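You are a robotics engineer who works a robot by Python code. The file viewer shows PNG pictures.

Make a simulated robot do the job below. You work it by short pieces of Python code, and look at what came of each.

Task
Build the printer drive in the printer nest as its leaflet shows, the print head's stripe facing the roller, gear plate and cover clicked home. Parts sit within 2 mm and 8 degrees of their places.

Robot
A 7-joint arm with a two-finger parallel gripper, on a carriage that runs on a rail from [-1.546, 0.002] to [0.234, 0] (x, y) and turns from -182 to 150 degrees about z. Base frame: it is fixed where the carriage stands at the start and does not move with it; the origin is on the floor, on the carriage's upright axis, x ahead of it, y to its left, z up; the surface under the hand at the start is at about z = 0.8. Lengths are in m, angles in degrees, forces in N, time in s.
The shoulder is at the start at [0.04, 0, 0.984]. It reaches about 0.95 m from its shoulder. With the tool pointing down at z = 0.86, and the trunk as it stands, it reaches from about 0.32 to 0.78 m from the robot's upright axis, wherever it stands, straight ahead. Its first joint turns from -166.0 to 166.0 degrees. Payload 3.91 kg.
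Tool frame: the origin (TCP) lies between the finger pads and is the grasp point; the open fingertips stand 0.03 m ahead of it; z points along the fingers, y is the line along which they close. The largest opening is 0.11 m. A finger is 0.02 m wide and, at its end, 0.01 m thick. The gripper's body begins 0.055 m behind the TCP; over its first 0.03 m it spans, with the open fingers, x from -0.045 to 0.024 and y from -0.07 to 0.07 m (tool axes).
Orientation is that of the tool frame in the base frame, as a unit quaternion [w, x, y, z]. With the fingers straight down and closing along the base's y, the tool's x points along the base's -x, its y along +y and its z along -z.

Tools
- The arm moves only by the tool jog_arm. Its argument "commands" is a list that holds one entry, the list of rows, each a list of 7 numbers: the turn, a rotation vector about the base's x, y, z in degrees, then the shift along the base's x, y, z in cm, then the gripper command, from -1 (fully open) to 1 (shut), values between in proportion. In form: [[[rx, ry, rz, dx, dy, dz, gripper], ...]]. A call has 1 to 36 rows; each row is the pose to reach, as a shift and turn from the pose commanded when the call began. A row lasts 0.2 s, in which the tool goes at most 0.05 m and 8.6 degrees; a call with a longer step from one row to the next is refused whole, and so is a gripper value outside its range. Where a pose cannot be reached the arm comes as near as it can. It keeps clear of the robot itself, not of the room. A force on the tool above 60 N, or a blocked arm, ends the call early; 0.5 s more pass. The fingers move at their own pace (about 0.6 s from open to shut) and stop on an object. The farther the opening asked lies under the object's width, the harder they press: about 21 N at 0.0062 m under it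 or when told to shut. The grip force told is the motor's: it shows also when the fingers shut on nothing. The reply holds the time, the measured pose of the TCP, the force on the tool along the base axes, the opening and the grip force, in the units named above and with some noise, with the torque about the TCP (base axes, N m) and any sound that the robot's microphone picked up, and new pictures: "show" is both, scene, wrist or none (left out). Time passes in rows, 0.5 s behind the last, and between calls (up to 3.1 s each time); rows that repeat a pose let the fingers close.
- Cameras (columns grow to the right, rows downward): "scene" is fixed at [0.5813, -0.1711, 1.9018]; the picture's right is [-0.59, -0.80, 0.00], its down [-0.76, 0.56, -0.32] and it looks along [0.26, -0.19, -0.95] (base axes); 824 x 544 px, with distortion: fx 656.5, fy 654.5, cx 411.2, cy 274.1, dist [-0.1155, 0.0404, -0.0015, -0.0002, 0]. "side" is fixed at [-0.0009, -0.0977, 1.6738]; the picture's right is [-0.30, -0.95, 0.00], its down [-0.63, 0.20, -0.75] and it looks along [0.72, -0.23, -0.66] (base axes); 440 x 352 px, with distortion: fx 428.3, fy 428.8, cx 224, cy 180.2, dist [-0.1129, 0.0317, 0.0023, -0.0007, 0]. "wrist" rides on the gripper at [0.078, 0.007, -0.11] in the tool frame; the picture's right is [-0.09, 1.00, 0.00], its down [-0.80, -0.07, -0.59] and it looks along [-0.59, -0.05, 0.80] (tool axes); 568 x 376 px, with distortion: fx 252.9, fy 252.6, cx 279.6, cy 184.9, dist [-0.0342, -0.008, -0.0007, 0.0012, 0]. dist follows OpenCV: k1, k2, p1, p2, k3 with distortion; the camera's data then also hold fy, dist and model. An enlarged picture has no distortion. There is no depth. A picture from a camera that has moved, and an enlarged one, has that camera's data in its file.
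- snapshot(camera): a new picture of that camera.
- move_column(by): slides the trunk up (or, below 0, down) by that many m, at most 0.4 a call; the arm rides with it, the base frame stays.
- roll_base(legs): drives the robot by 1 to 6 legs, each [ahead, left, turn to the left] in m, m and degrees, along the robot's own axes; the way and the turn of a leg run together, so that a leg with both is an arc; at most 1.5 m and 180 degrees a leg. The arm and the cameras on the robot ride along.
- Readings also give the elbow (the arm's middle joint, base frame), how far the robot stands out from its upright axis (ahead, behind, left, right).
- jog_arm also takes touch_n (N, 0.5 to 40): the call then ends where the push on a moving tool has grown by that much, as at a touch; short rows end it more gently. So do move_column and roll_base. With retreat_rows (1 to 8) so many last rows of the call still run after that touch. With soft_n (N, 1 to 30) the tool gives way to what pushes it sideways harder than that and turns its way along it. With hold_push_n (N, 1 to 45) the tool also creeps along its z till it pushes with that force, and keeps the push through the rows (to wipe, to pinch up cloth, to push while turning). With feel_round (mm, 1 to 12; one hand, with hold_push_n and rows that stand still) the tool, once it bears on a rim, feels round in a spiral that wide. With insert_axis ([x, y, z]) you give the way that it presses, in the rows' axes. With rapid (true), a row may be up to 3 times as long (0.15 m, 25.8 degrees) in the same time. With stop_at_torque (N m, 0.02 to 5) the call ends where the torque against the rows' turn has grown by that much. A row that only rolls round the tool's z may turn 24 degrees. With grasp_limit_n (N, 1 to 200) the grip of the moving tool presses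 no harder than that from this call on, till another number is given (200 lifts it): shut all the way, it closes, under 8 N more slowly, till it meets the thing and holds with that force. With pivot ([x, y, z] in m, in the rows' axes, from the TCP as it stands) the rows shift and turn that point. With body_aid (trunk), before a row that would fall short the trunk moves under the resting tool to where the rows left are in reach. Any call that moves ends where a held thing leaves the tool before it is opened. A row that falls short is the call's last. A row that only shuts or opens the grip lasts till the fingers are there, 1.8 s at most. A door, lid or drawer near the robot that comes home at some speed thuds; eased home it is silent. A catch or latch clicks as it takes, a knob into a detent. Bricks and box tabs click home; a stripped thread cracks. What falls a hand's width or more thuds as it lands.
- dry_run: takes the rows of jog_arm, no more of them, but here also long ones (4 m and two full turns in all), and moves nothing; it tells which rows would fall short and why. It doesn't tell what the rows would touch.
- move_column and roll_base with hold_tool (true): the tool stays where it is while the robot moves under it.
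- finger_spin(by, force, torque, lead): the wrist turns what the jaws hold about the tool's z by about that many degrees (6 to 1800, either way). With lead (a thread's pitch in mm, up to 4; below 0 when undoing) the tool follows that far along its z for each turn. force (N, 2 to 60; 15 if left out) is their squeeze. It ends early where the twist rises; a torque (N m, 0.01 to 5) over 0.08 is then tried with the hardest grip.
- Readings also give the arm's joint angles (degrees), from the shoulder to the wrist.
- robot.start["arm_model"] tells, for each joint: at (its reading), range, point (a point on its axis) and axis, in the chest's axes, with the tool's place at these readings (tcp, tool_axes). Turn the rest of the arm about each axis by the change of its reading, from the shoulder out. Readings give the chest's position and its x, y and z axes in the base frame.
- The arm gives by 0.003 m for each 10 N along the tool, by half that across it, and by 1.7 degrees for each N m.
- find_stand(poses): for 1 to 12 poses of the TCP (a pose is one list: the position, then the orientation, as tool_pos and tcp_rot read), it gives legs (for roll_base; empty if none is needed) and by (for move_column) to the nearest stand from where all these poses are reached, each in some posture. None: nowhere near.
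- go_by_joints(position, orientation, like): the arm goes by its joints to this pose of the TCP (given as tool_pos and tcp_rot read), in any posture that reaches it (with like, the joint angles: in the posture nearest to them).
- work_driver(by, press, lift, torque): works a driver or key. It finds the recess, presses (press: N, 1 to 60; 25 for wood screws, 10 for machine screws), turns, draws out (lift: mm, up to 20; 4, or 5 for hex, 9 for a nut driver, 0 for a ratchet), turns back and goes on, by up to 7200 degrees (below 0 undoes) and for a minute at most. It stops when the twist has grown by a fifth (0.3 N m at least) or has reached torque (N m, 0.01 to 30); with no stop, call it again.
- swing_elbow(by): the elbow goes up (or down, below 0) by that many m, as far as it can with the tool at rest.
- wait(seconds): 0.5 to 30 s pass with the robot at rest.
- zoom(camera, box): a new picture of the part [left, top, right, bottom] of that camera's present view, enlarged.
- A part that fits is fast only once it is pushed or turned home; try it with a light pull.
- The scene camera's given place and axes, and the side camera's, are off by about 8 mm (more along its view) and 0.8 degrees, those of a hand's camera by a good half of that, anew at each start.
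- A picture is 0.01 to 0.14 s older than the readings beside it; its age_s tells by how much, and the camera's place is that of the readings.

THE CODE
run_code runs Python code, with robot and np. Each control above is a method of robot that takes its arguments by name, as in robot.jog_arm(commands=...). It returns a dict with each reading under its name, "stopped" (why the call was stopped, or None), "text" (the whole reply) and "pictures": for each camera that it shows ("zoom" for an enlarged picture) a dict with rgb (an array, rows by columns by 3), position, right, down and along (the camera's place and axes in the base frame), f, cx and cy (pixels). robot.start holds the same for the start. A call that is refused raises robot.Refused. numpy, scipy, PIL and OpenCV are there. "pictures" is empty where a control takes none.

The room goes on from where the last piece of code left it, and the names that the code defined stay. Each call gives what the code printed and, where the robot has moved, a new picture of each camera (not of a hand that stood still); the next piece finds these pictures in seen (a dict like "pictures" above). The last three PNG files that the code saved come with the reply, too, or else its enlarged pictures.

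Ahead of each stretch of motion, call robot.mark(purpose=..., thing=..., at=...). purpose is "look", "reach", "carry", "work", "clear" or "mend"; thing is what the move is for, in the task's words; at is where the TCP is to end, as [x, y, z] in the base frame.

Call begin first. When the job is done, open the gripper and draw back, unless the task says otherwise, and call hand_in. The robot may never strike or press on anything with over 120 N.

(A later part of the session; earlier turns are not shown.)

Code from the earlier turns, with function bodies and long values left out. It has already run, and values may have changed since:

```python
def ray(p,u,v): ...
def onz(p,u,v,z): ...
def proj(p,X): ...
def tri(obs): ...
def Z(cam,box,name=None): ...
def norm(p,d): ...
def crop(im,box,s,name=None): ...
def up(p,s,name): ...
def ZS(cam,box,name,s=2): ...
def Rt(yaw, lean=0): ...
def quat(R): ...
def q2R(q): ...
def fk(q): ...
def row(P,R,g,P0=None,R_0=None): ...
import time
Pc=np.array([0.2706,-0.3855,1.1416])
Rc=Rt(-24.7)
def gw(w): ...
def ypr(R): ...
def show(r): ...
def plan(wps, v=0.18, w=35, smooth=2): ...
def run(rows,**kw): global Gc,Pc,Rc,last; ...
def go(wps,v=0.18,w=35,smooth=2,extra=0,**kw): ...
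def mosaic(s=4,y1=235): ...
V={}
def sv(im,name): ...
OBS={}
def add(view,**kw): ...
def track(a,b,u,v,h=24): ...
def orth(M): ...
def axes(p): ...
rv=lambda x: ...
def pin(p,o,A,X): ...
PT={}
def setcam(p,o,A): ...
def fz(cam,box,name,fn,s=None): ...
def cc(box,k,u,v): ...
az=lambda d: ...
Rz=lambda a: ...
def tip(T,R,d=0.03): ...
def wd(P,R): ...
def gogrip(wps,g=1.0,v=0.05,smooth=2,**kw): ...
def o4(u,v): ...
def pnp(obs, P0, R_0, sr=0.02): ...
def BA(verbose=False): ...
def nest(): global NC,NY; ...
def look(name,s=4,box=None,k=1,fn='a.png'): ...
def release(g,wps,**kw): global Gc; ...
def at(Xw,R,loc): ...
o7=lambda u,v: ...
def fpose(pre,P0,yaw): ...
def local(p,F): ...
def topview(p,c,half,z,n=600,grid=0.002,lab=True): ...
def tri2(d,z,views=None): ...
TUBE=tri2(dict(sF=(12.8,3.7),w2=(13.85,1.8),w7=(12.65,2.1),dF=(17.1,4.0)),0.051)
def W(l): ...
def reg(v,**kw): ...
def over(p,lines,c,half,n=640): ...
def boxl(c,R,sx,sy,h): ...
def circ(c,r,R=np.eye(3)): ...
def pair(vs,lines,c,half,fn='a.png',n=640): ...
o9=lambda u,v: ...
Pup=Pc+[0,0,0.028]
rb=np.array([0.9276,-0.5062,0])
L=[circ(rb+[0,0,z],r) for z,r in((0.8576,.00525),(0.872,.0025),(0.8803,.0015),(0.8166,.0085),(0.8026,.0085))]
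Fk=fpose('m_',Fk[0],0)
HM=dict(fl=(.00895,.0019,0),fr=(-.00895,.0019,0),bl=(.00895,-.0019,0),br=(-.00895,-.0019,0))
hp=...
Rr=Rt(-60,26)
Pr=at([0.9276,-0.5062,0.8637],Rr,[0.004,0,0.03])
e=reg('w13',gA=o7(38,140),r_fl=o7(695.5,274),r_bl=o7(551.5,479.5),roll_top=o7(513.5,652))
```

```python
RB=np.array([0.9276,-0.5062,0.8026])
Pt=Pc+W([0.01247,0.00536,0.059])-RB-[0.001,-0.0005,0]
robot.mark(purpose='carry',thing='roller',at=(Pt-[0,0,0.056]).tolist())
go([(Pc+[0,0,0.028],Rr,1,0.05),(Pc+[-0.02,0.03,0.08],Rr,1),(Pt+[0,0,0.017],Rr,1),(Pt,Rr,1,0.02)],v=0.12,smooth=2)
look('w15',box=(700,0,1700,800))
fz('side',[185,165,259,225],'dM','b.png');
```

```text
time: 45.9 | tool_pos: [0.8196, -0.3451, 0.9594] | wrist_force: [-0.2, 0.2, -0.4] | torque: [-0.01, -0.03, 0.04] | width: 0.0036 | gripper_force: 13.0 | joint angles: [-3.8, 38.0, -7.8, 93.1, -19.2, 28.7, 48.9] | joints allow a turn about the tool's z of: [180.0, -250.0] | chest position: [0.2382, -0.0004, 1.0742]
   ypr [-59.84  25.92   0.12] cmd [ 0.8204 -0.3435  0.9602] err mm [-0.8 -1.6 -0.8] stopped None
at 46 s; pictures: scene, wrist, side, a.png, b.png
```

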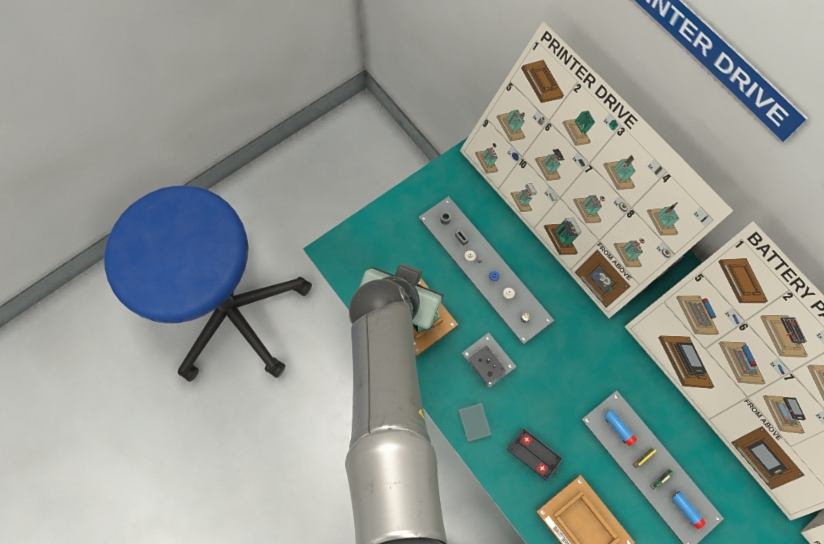

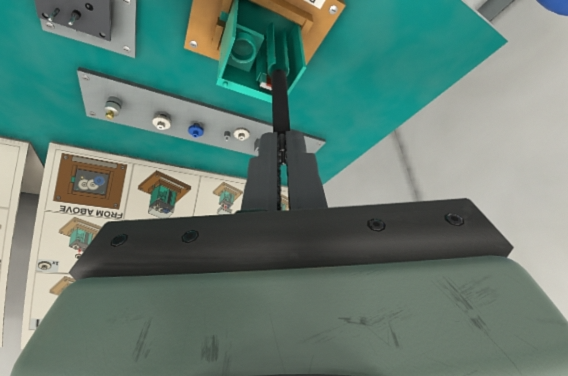

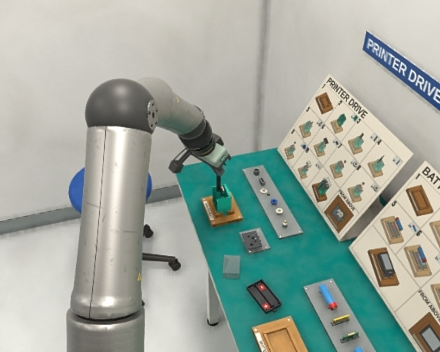

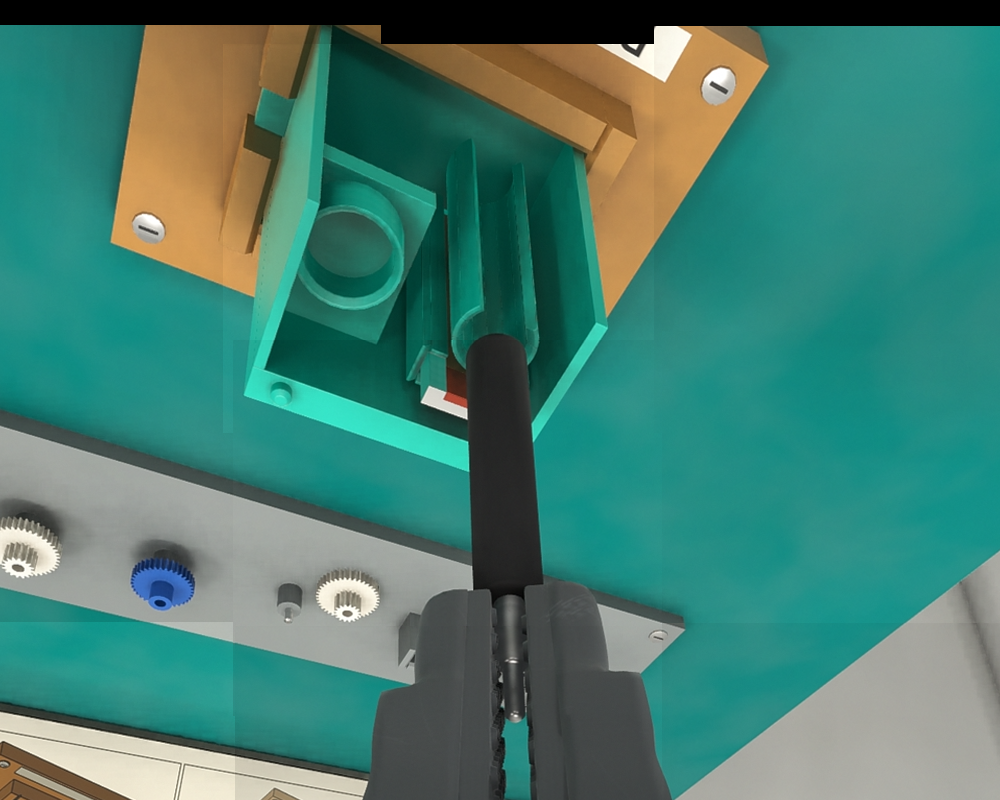

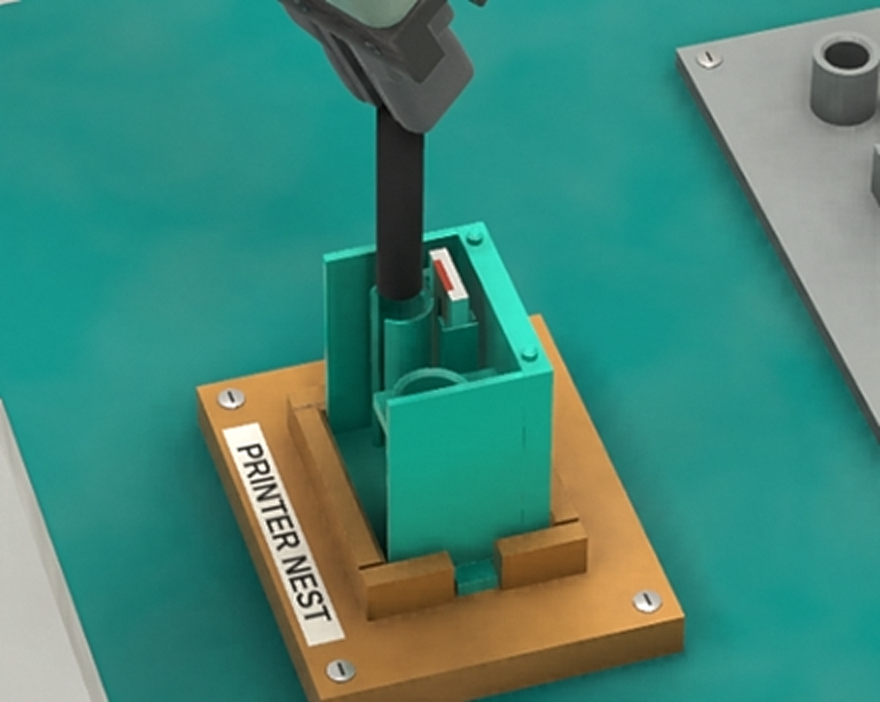

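```python
e=reg('w15',n_fl=o7(719,88),n_br=o7(148,230.5),gB=o7(18,568),gBlue=o7(160,603),gA=o7(347,614),peg=o7(287,620),r_bl=o7(658,637))
c=W([0.01247,0.00536,0.059])
q=pair(['w15','dM'],[circ(c,.00525),circ(c+[0,0,.015],.00525),circ(W(TUBE),.008)],c+[0,0,0.005],0.018)
```

```text
w15 true-cmd [ 0.13  0.6  -1.93] [ 0.02 -0.19  0.14] res {'n_fl': 0.3, 'n_br': 1.2, 'gB': 0.8, 'gBlue': 0.8, 'gA': 1.4, 'peg': 1.4, 'r_bl': 109.5}
at 46 s; pictures: a.png
```

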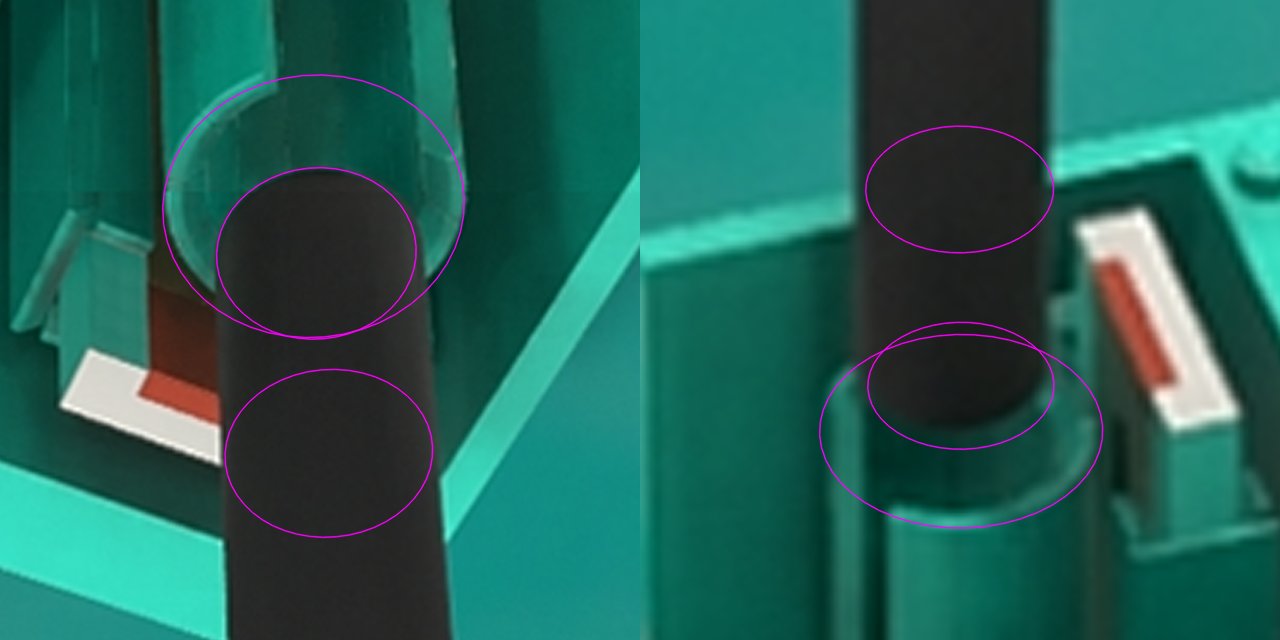

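```python
OBS[('w15','r_fl')]=OBS.pop(('w15','r_bl'))
P0=Pc.copy();P1=Pc+[0.0002,-0.00045,-0.002]
r=go([(P1,Rc,1,0.012),(P1+[0,0,-0.007],Rc,1,0.014),(P0+[0,0,-0.0572],Rc,1,0.024)],touch_n=3)
look('w16',box=(700,0,1700,800))
fz('side',[185,165,259,225],'dN','b.png');
```

```text
time: 47.6 | tool_pos: [0.8211, -0.3454, 0.954] | wrist_force: [0.3, -0.4, 0.8] | torque: [0.0, 0.0, 0.02] | width: 0.0036 | gripper_force: 12.5 | joint angles: [-3.8, 38.5, -8.0, 93.2, -19.2, 28.0, 49.0] | joints allow a turn about the tool's z of: [180.0, -250.0] | chest position: [0.2381, -0.0004, 1.0741] | stopped in row 6: the force on the tool changed by as much as was asked; the commanded pose now lies on the row's line, as far along as the tool got
   ypr [-59.85  25.77   0.17] cmd [ 0.8204 -0.3435  0.903 ] err mm [ 0.7 -1.9 51. ] stopped stopped in row 6: the force on the tool changed by as much as was asked; the commanded pose now lies on the row's line, as far along as the tool got
at 48 s; pictures: scene, wrist, side, a.png, b.png
```

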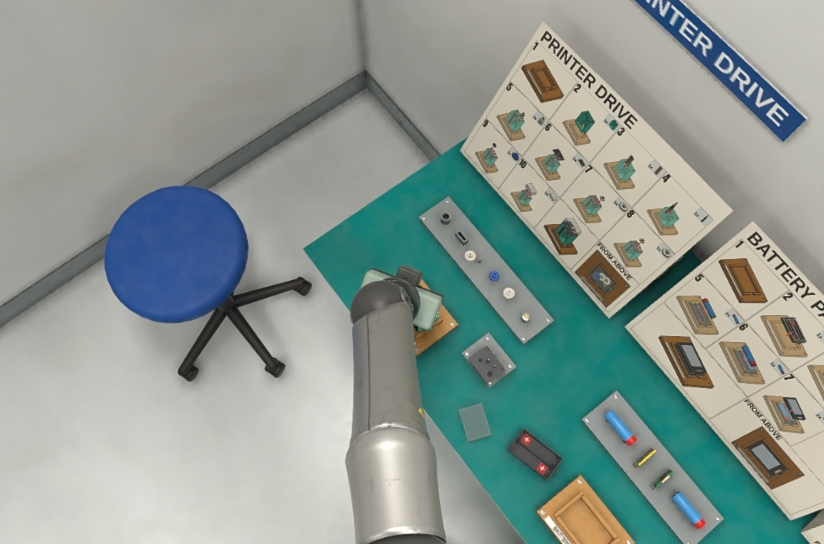

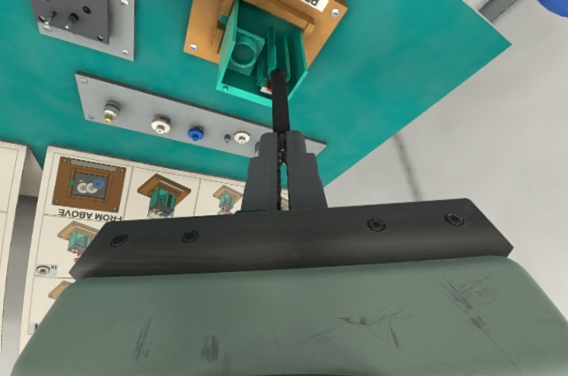

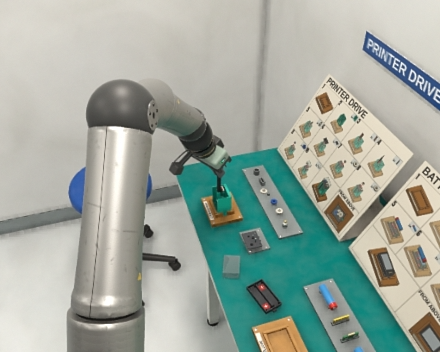

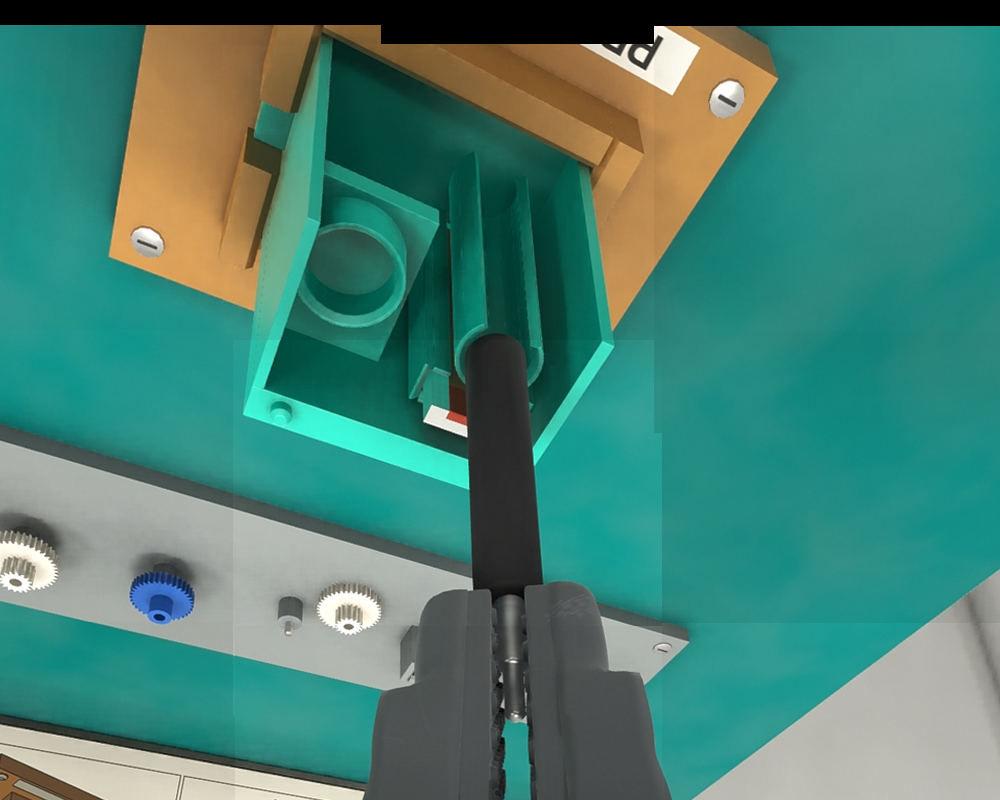

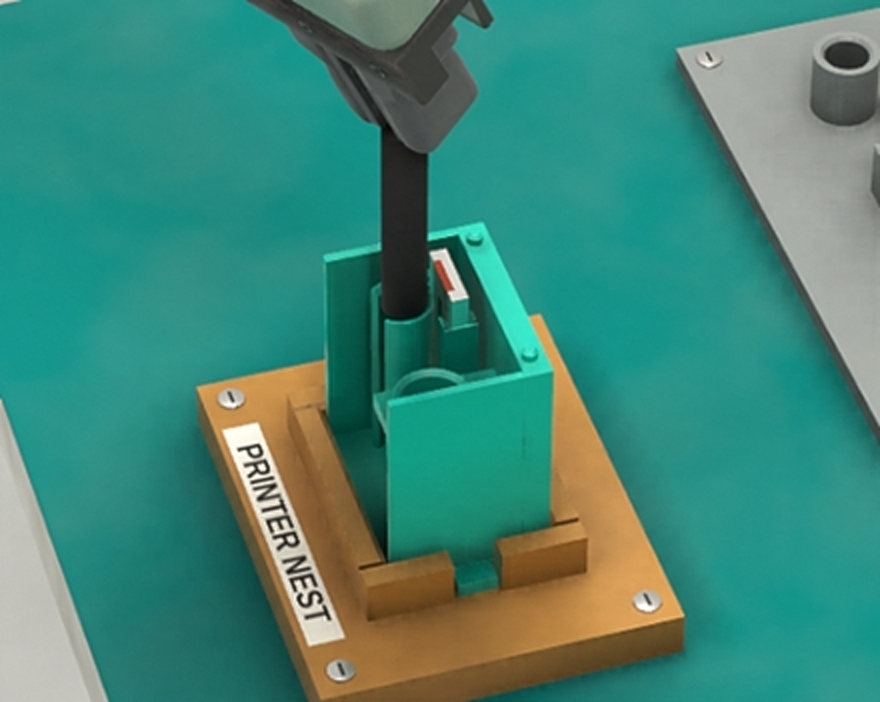

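```python
Pc=np.array([P1[0],P1[1],0.9545]);V['w16']['Pc']=Pc.copy()
e=reg('w16',n_fl=o7(728,101),n_br=o7(146.5,244.5),gB=o7(15,582),gBlue=o7(159,617),gA=o7(348.5,627),peg=o7(288,633),r_fl=o7(663,649.5))
c=W([0.01247,0.00536,0.053])
q=pair(['w16','dN'],[circ(c,.00525),circ(c+[0,0,.015],.00525),circ(W(TUBE),.008)],c+[0,0,0.005],0.014)
```

```text
w16 true-cmd [-0.05 -0.17 -2.06] [ 0.15 -0.04  0.21] res {'n_fl': 0.1, 'n_br': 1.1, 'gB': 0.7, 'gBlue': 0.5, 'gA': 0.4, 'peg': 1.1, 'r_fl': 0.6}
at 48 s; pictures: a.png
```

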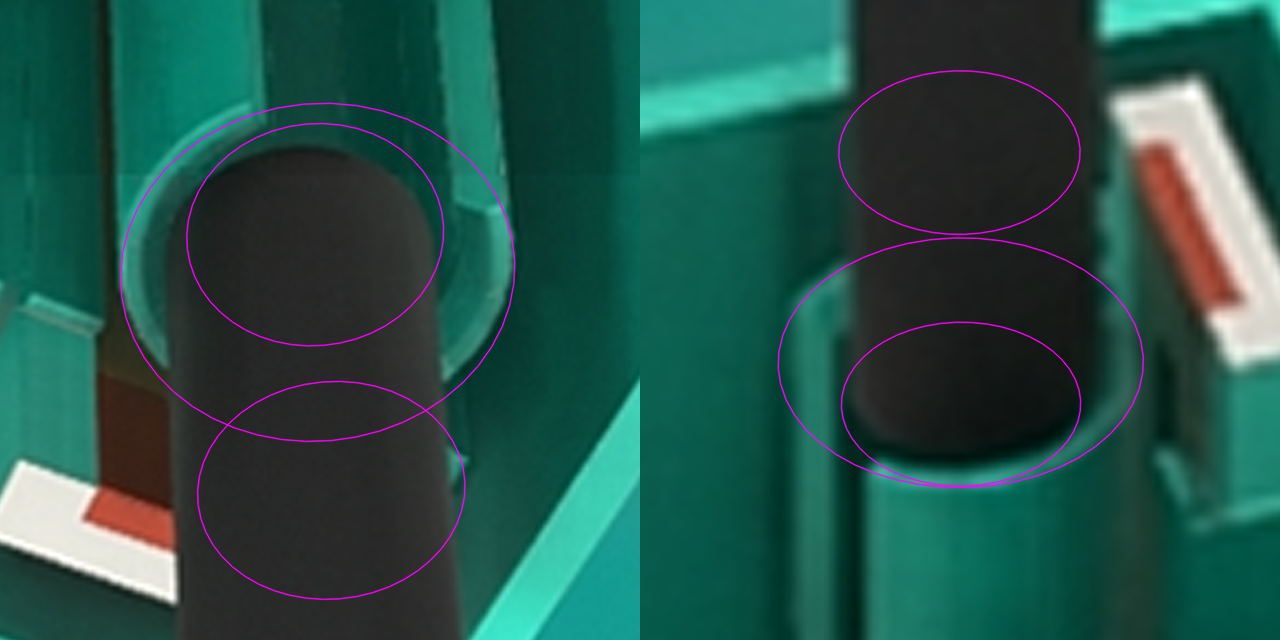

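```python
P1=Pc+[0.00055,0.00046,0.0]
r=go([(P1,Rc,1,0.003),(P1+[0,0,-0.005],Rc,1,0.01),([P1[0]-0.0002,P1[1]+0.0001,0.9032],Rc,1,0.024)],touch_n=4)
look('w17',box=(700,0,1700,800))
fz('side',[185,165,259,225],'dO','b.png');
```

```text
time: 49.1 | tool_pos: [0.8205, -0.3452, 0.9524] | wrist_force: [-0.4, 0.1, 0.9] | torque: [0.03, -0.01, -0.03] | width: 0.0036 | gripper_force: 13.1 | joint angles: [-3.9, 38.6, -8.1, 93.2, -19.2, 28.0, 49.1] | joints allow a turn about the tool's z of: [180.0, -250.0] | chest position: [0.2382, -0.0004, 1.0741] | stopped in row 5: the force on the tool changed by as much as was asked; the commanded pose now lies on the row's line, as far along as the tool got
   ypr [-59.85  25.77   0.17] cmd [ 0.821  -0.3434  0.9032] err mm [-0.5 -1.8 49.2] stopped stopped in row 5: the force on the tool changed by as much as was asked; the commanded pose now lies on the row's line, as far along as the tool got
at 49 s; pictures: scene, wrist, side, a.png, b.png
```

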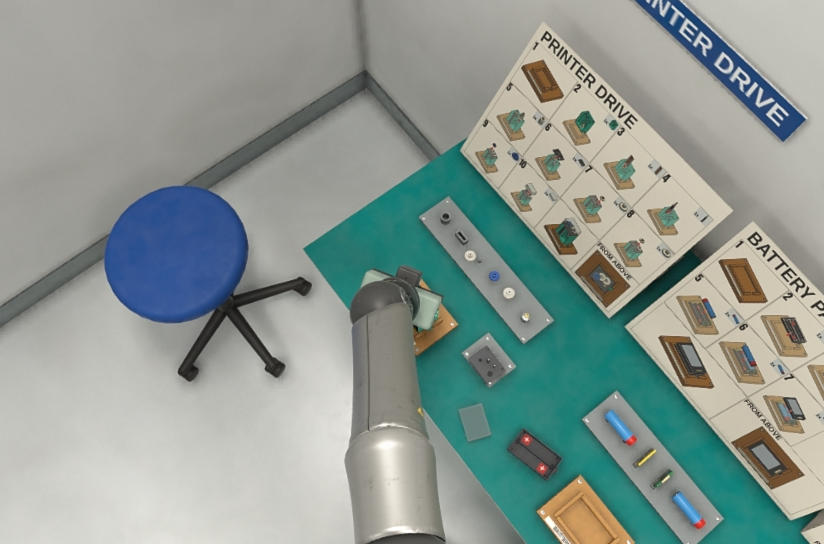

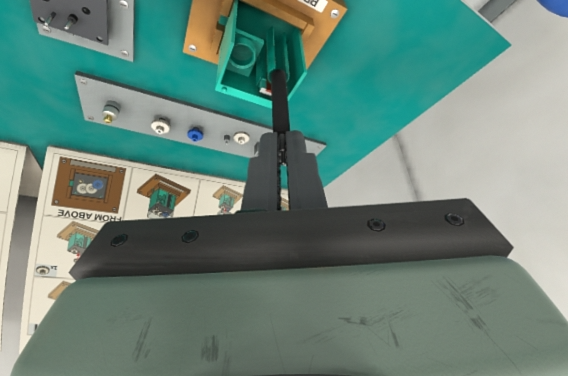

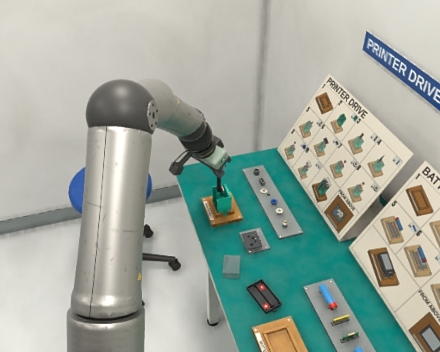

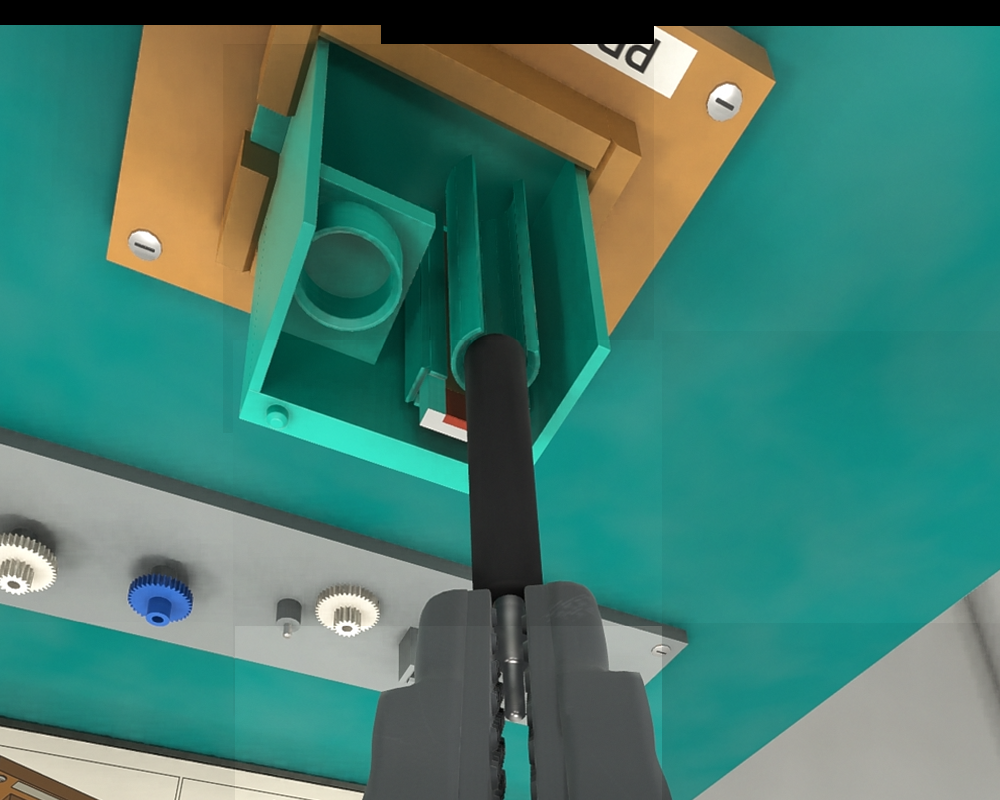

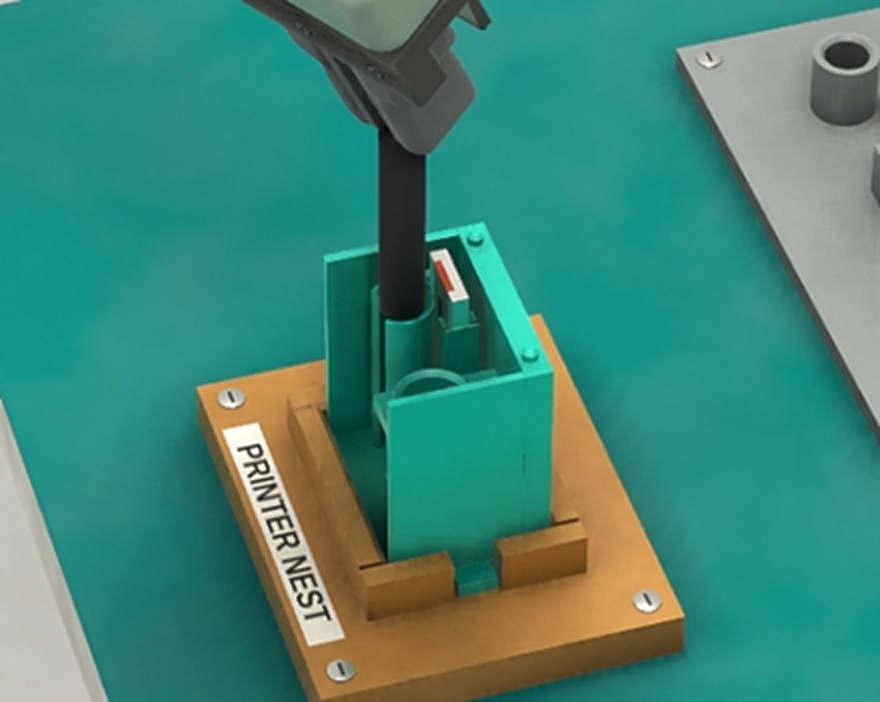

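```python
Pc=np.array([P1[0],P1[1],0.9537]);V['w17']['Pc']=Pc.copy()
e=reg('w17',n_fl=o7(725,104),n_br=o7(144,247.5),gB=o7(13,585),gBlue=o7(157,619.5),gA=o7(346.5,629),peg=o7(286,635),r_fl=o7(661,652))
def wz(v,X,half=47,name=None):
    base=robot.snapshot(camera='wrist')['pictures']['wrist'];q=dict(base);setcam(q,V[v]['position'],axes(V[v]))
    u,w=proj(q,X)[0];p=dict(Z('wrist',[u-half,max(0,w-half*376/568),u+half,w+half*376/568]));setcam(p,V[v]['position'],axes(V[v]));p['cam']='wrist'
    V[name or v+'z']=p;return p
c=W([0.01247,0.00536,0.053])
wz('w17',c,30);fz('side',[207,178,231,202],'dOz',None)
q=pair(['w17z','dOz'],[],c+[0,0,0.002],0.012)
im=np.hstack([x['rgb'] for x in q]);sv((255*(im/255.)**0.6).astype(np.uint8),'a.png')
q=pair(['w17z','dOz'],[circ(c,.0055),circ(c+[0,0,.012],.0055),circ(W(TUBE),.008)],c+[0,0,0.002],0.012,'b.png')
```

```text
w17 true-cmd [-0.25 -0.23 -1.85] [ 0.19 -0.06  0.23] res {'n_fl': 0.3, 'n_br': 1.2, 'gB': 0.6, 'gBlue': 0.4, 'gA': 0.1, 'peg': 1.4, 'r_fl': 0.3}
at 49 s; pictures: a.png, b.png
```

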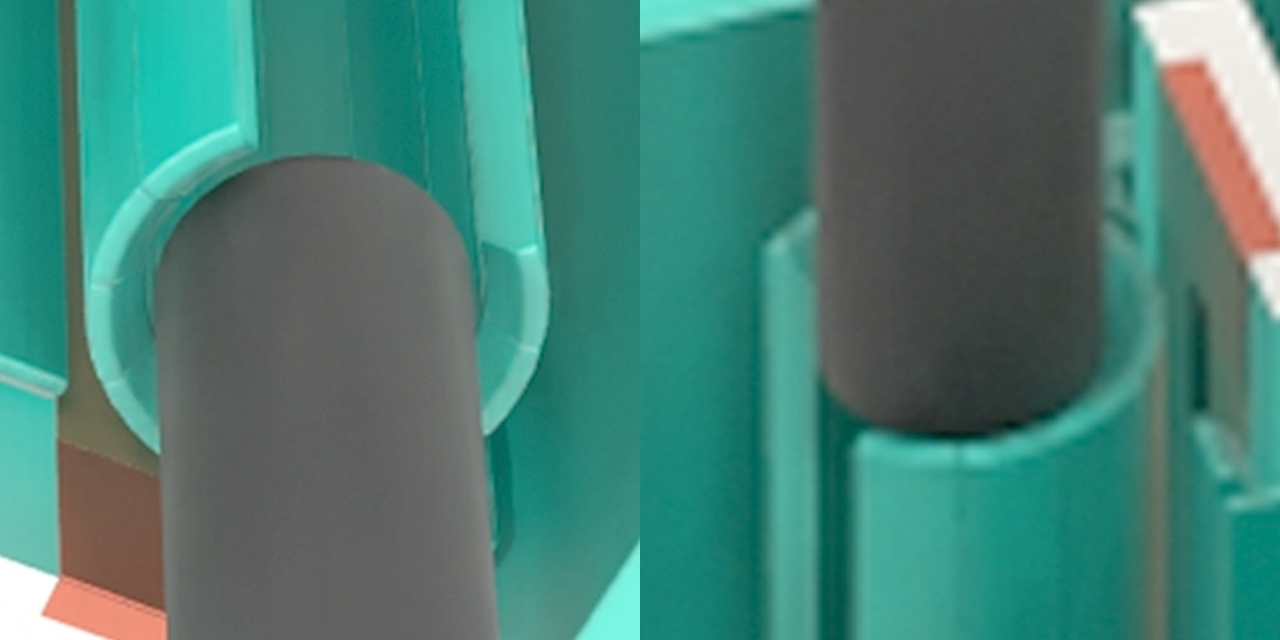

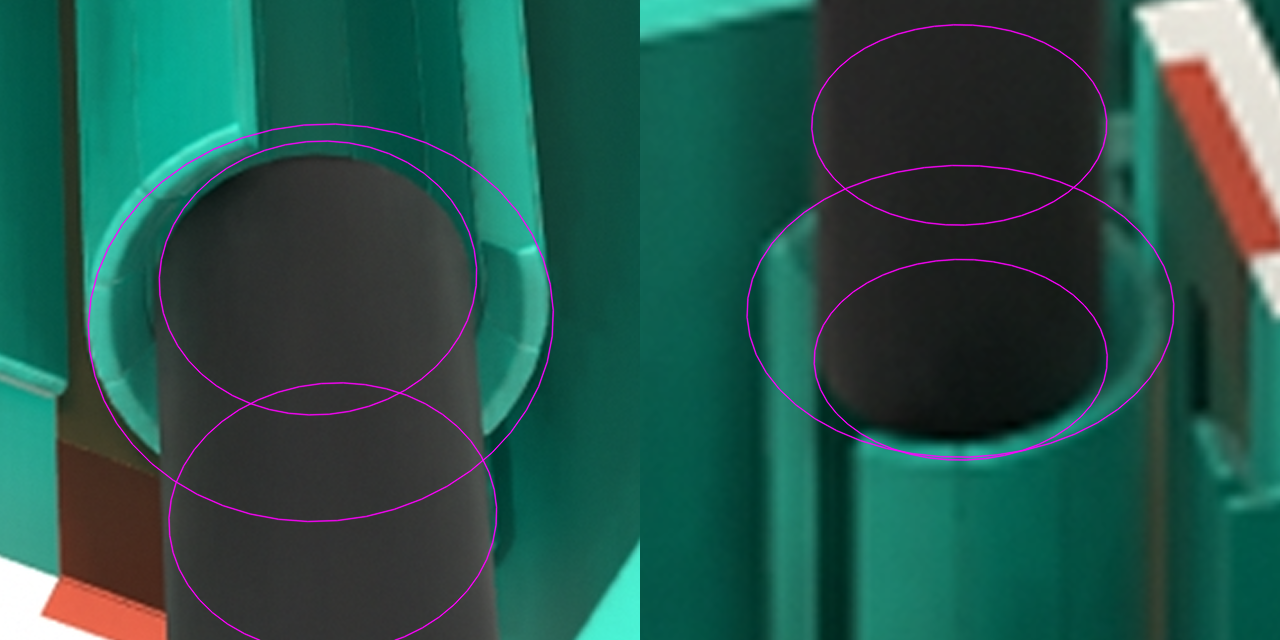

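```python
P1=Pc+[-0.00015,0.0004,0.0002]
r=go([(P1,Rc,1,0.002),(P1+[0,0,-0.004],Rc,1,0.008),([P1[0]-0.0001,P1[1]+0.0001,0.9032],Rc,1,0.024)],touch_n=5)
look('w18',box=(700,0,1700,800))
fz('side',[185,165,259,225],'dP','b.png');
```

```text
time: 52.5 | tool_pos: [0.8216, -0.3446, 0.9047] | wrist_force: [0.3, -0.4, 2.1] | torque: [-0.07, 0.04, -0.02] | width: 0.0036 | gripper_force: 12.8 | joint angles: [-5.3, 43.4, -10.0, 94.1, -19.7, 22.5, 51.3] | joints allow a turn about the tool's z of: [180.0, -260.0] | chest position: [0.238, -0.0004, 1.0742]
   ypr [-59.84  25.92   0.12] cmd [ 0.8209 -0.343   0.9032] err mm [ 0.7 -1.6  1.5] stopped None
at 53 s; pictures: scene, wrist, side, a.png, b.png
```

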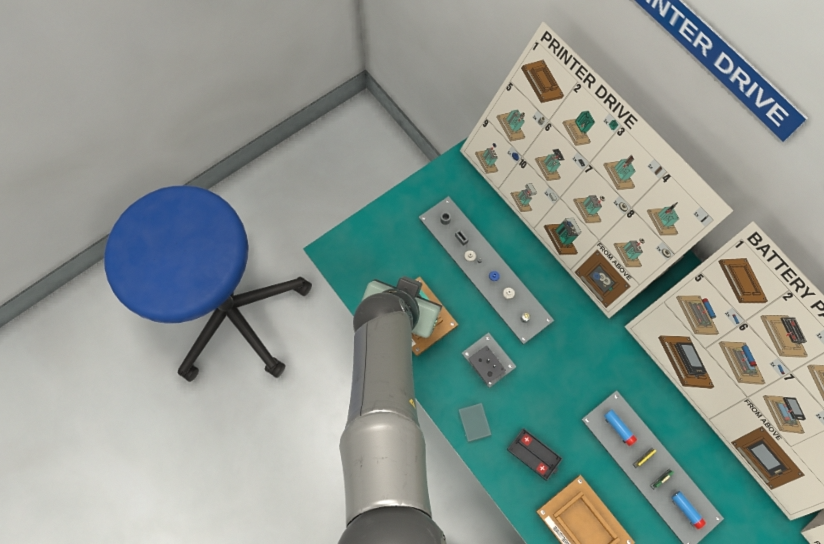

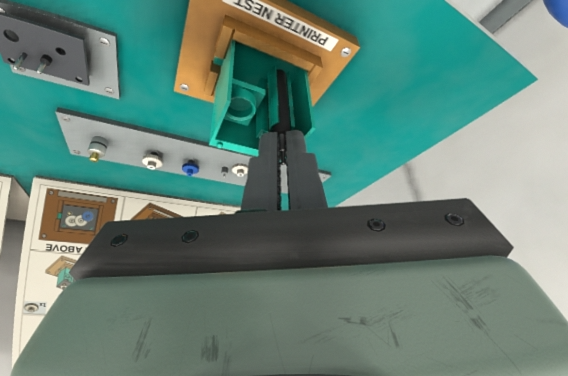

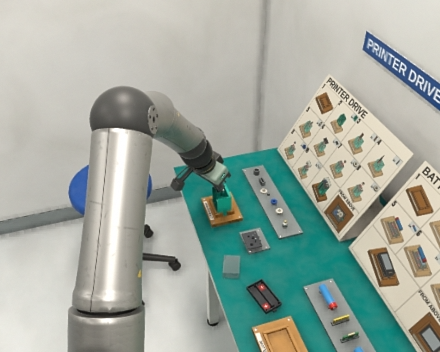

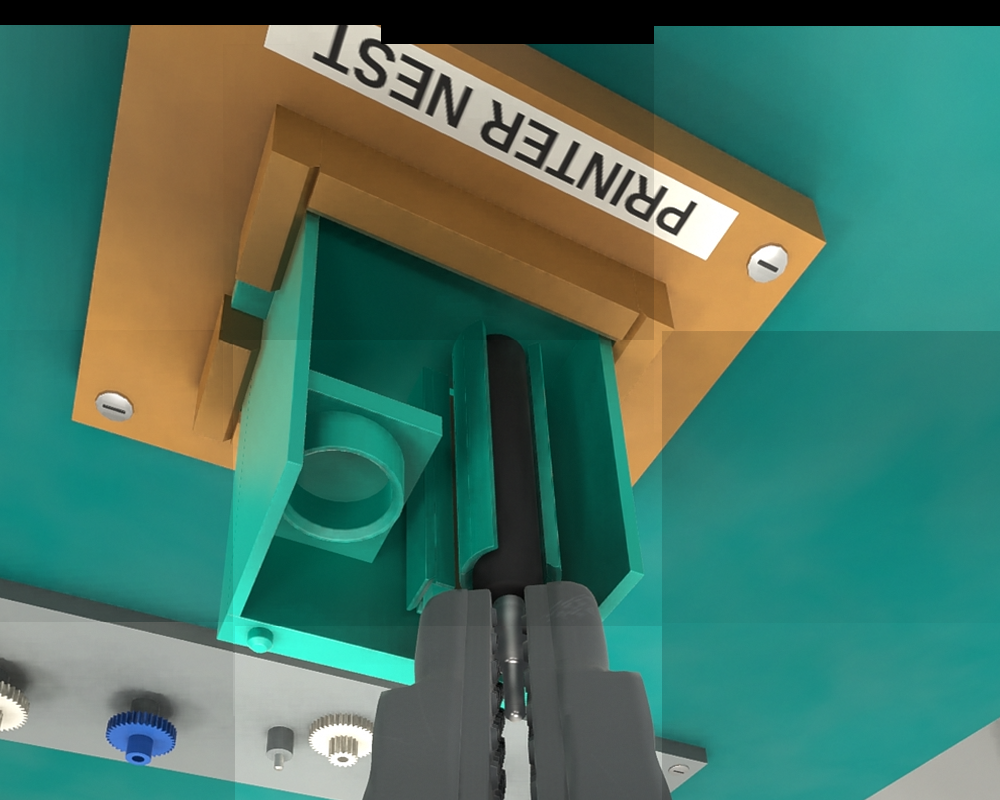

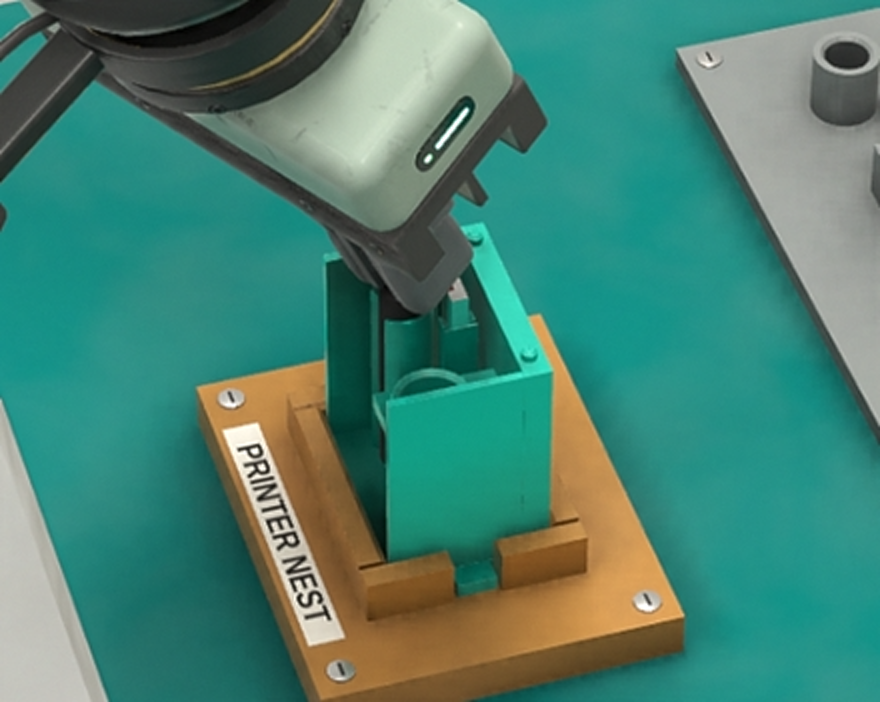

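```python
e=reg('w18',n_fl=o7(768.5,266),n_br=o7(113,408.5),gBlue=o7(138,759),gA=o7(344,761),peg=o7(278,767),r_fl=o7(679,771.5))
Pup=Pc+[0,0,0.032]
robot.mark(purpose='clear',thing='roller',at=Pup.tolist())
release(gw(0.0125),[(Pup,Rc,gw(0.0125))],v=0.07,smooth=1)
look('w19',box=(700,0,1700,800),fn='b.png')
Rm=Rt(-90,0);Pm=at([0.6974,-0.5001,0.8276-0.0055],Rm,[0,0,0.03])
robot.mark(purpose='reach',thing='motor',at=Pm.tolist())
go([(Pc+[-0.04,-0.05,0.002],Rt(-70,17),gw(0.018)),(Pm+[0.003,0.004,0.028],Rm,gw(0.024)),(Pm+[0,0,0.016],Rm,gw(0.024),0.03)],v=0.14,smooth=3)
look('w20',box=(600,0,1900,900));
```

```text
w18 true-cmd [-0.18 -0.29 -0.37] [0.12 0.04 0.17] res {'n_fl': 0.1, 'n_br': 0.3, 'gBlue': 0.4, 'gA': 1.6, 'peg': 1.4, 'r_fl': 0.4}
time: 54.2 | tool_pos: [0.8205, -0.345, 0.9362] | wrist_force: [0.5, 0.3, -0.1] | torque: [0.02, 0.04, 0.01] | width: 0.0126 | gripper_force: 0.2 | joint angles: [-4.7, 40.3, -9.2, 93.6, -19.1, 25.9, 49.7] | joints allow a turn about the tool's z of: [180.0, -250.0] | chest position: [0.2382, -0.0004, 1.0741]
   ypr [-59.82  25.83   0.06] cmd [ 0.8209 -0.343   0.9352] err mm [-0.4 -2.   1. ] stopped None
time: 57.3 | tool_pos: [0.6969, -0.5002, 0.868] | wrist_force: [1.2, -0.6, 0.0] | torque: [-0.01, 0.01, 0.01] | width: 0.0237 | gripper_force: 0.1 | joint angles: [23.5, 55.0, -1.1, 72.4, 1.3, 52.7, 40.0] | joints allow a turn about the tool's z of: [160.0, -240.0] | chest position: [0.2382, -0.0004, 1.0741]
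   ypr [-89.68  -0.16   0.16] cmd [ 0.6974 -0.5001  0.8681] err mm [-0.5 -0.1 -0.1] stopped None
at 57 s; pictures: scene, wrist, side, b.png, a.png
```

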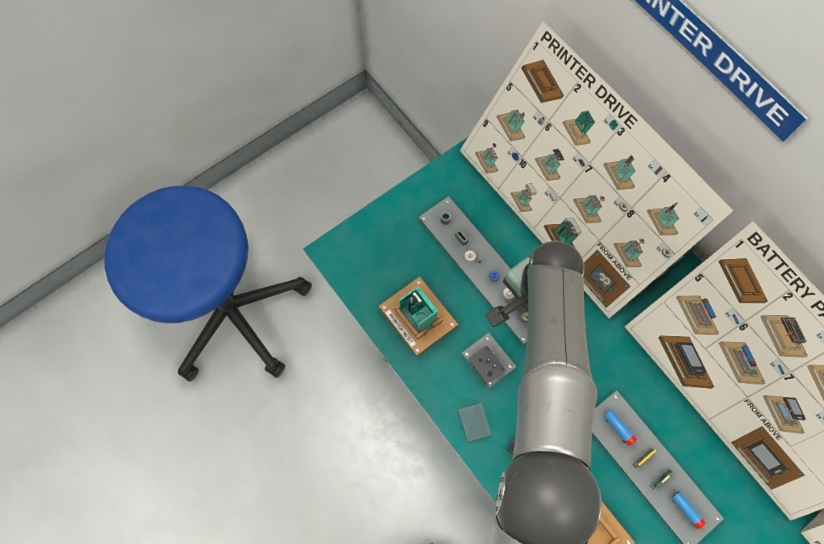

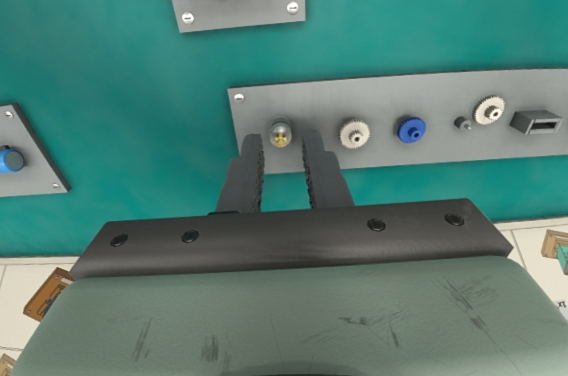

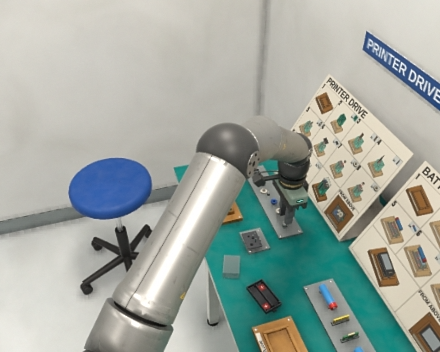

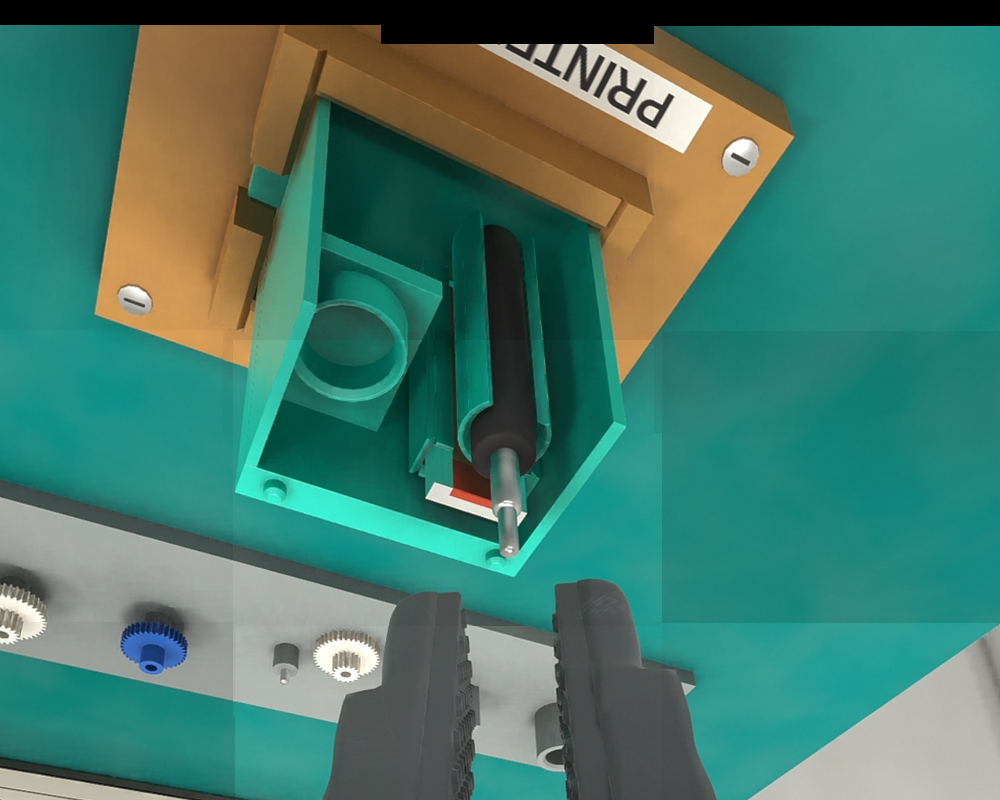

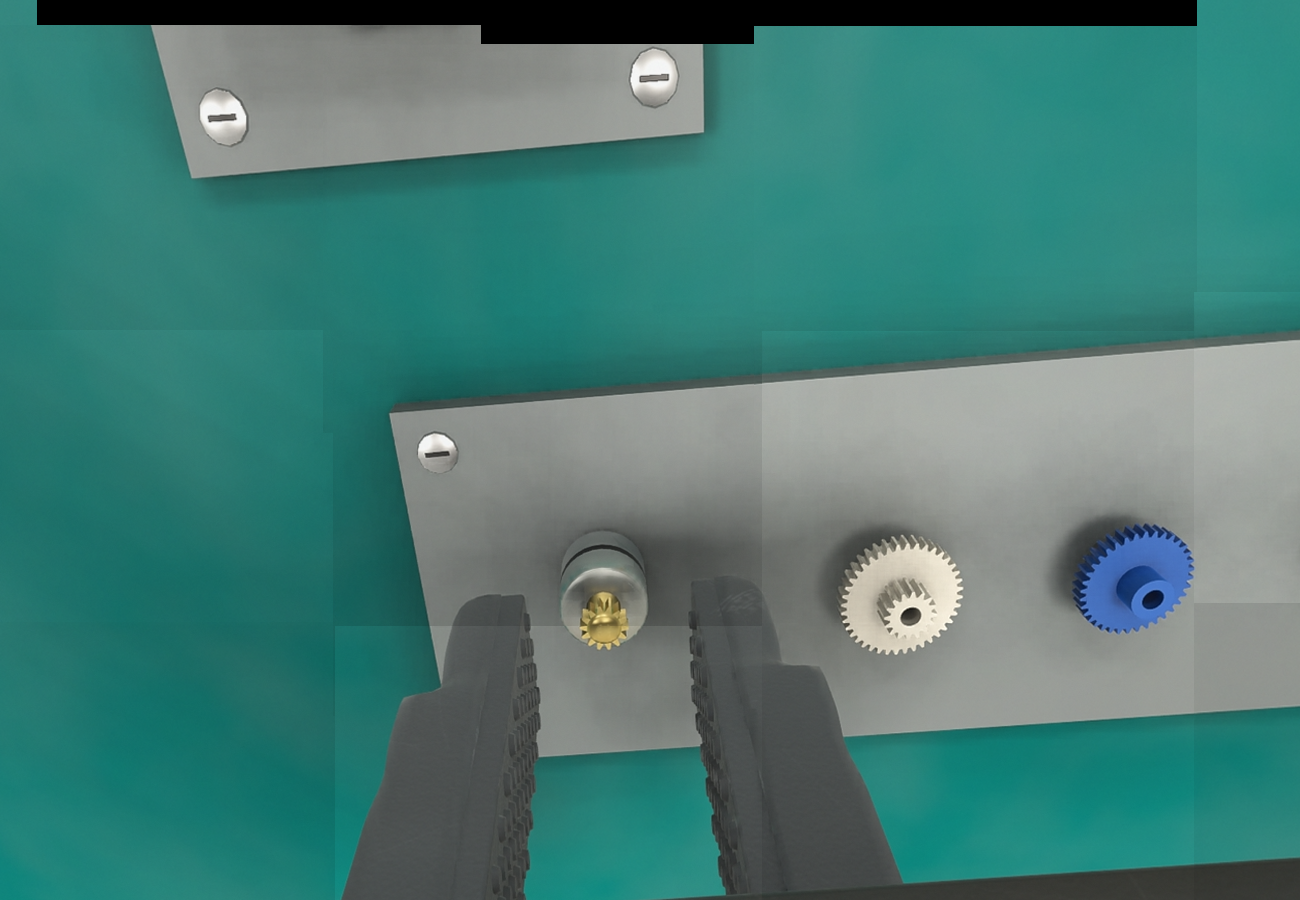

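```python
o6=lambda u,v:(u+600,v)
add('w19',n_fl=o7(741,160),n_br=o7(134,302.5),gBlue=o7(151,667.5),gA=o7(346.5,674),peg=o7(283.5,681),q_fl=o7(625.5,427),q_fr=o7(303,299),q_bl=o7(513.5,576),q_br=o7(235,491),q_roll=o7(510,554))
add('w20',p_br=o6(222.5,117.5),p_bl=o6(654,77.5),r_fr=o6(437,454.5),gB=o6(910.5,616.5),gBlue=o6(1152.5,599),motor=o6(604.5,627))
fz('scene',[385,275,455,335],'sG','b.png')
for k in[('w1b','pl_bl'),('dA','f_frb')]: OBS.pop(k)
t=time.time();BA();nest();print(time.time()-t)
for k in('motor','gA','gB','gBlue'): print(k,PT[k].round(4))
mb=PT['motor']*[1,1,0]
L=[circ(mb+[0,0,z],r) for z,r in((0.8026,.0075),(0.8196,.0075),(0.8270,.0043))]
pair(['w8','w20','w18'],L,mb+[0,0,.815],0.022,'c.png',500);
```

```text
mount [  71.74    3.14 -110.39] [-0.4   0.73 -0.32] sd [0.28 0.28 0.38] padhalf 9.6 fing rms 2.13
w1b vs meas [-0.41 -0.89  0.94] vs cmd [-0.71 -0.99  1.24] [-0.03  0.09 -0.13] rms 0.66
w2 vs meas [-0.68 -0.66  0.68] vs cmd [-1.38 -1.56 -0.22] [-0.13 -0.07  0.01] rms 0.44
w3 vs meas [-0.93 -0.56 -1.46] vs cmd [-0.19 -0.33  0.28] [ 0.05 -0.01 -0.15] rms 0.32
w5 vs meas [ 1.44 -0.62 -0.3 ] vs cmd [ 0.64 -0.14  0.85] [ 0.06 -0.03  0.19] rms 0.54
w6 vs meas [-0.34  1.74  0.58] vs cmd [ 0.46 -0.18  2.53] [0.06 0.05 0.14] rms 0.39
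w7 vs meas [ 0.75  0.   -1.45] vs cmd [ 0.24 -0.52  1.6 ] [-0.03 -0.15  0.21] rms 0.4
w8 vs meas [-1.02  1.68 -0.83] vs cmd [ 0.48 -0.36  0.74] [ 0.03  0.04 -0.06] rms 0.45
w9 vs meas [-0.69  1.02 -0.87] vs cmd [-0.08  0.34 -0.  ] [0.07 0.14 0.07] rms 0.28
w10 vs meas [ 0.5  -0.16 -1.17] vs cmd [ 0.97 -0.08 -0.52] [ 0.07  0.09 -0.03] rms 0.39
w11 vs meas [-0.74 -0.4  -0.76] vs cmd [ 1.18 -0.71  0.64] [ 0.08  0.13 -0.04] rms 0.26
w12 vs meas [-0.09  0.69 -0.09] vs cmd [ 0.34 -0.33  0.01] [-0.   -0.05 -0.01] rms 0.51
w13 vs meas [-1.43 -0.12 -1.35] vs cmd [-0.13 -0.15 -0.64] [0.11 0.05 0.14] rms 0.47
w15 vs meas [0.88 1.59 0.  ] vs cmd [ 0.06  0.02 -0.84] [ 0.16 -0.1   0.18] rms 0.28
w16 vs meas [-0.66  0.88 -0.76] vs cmd [-0.18 -0.55 -1.26] [ 0.15 -0.03  0.16] rms 0.32
w17 vs meas [0.24 1.07 0.18] vs cmd [-0.43 -0.61 -1.12] [ 0.18 -0.07  0.18] rms 0.33
w18 vs meas [-0.99  0.97 -1.28] vs cmd [-0.31 -0.62  0.22] [0.11 0.05 0.12] rms 0.45
w19 vs meas [ 0.07  1.38 -1.56] vs cmd [-0.35 -0.61 -0.56] [0.05 0.02 0.18] rms 0.33
w20 vs meas [ 0.91  0.88 -0.32] vs cmd [ 0.41  0.78 -0.42] [ 0.11 -0.04  0.25] rms 0.26
NC [ 0.8132 -0.3564  0.8113] -0.2
3.4366891384124756
motor [ 0.6967 -0.5008  0.8278]
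gA [ 0.8452 -0.498   0.8137]
gB [ 0.7481 -0.5059  0.8216]
gBlue [ 0.7881 -0.506   0.8217]
at 57 s; pictures: b.png, c.png
```

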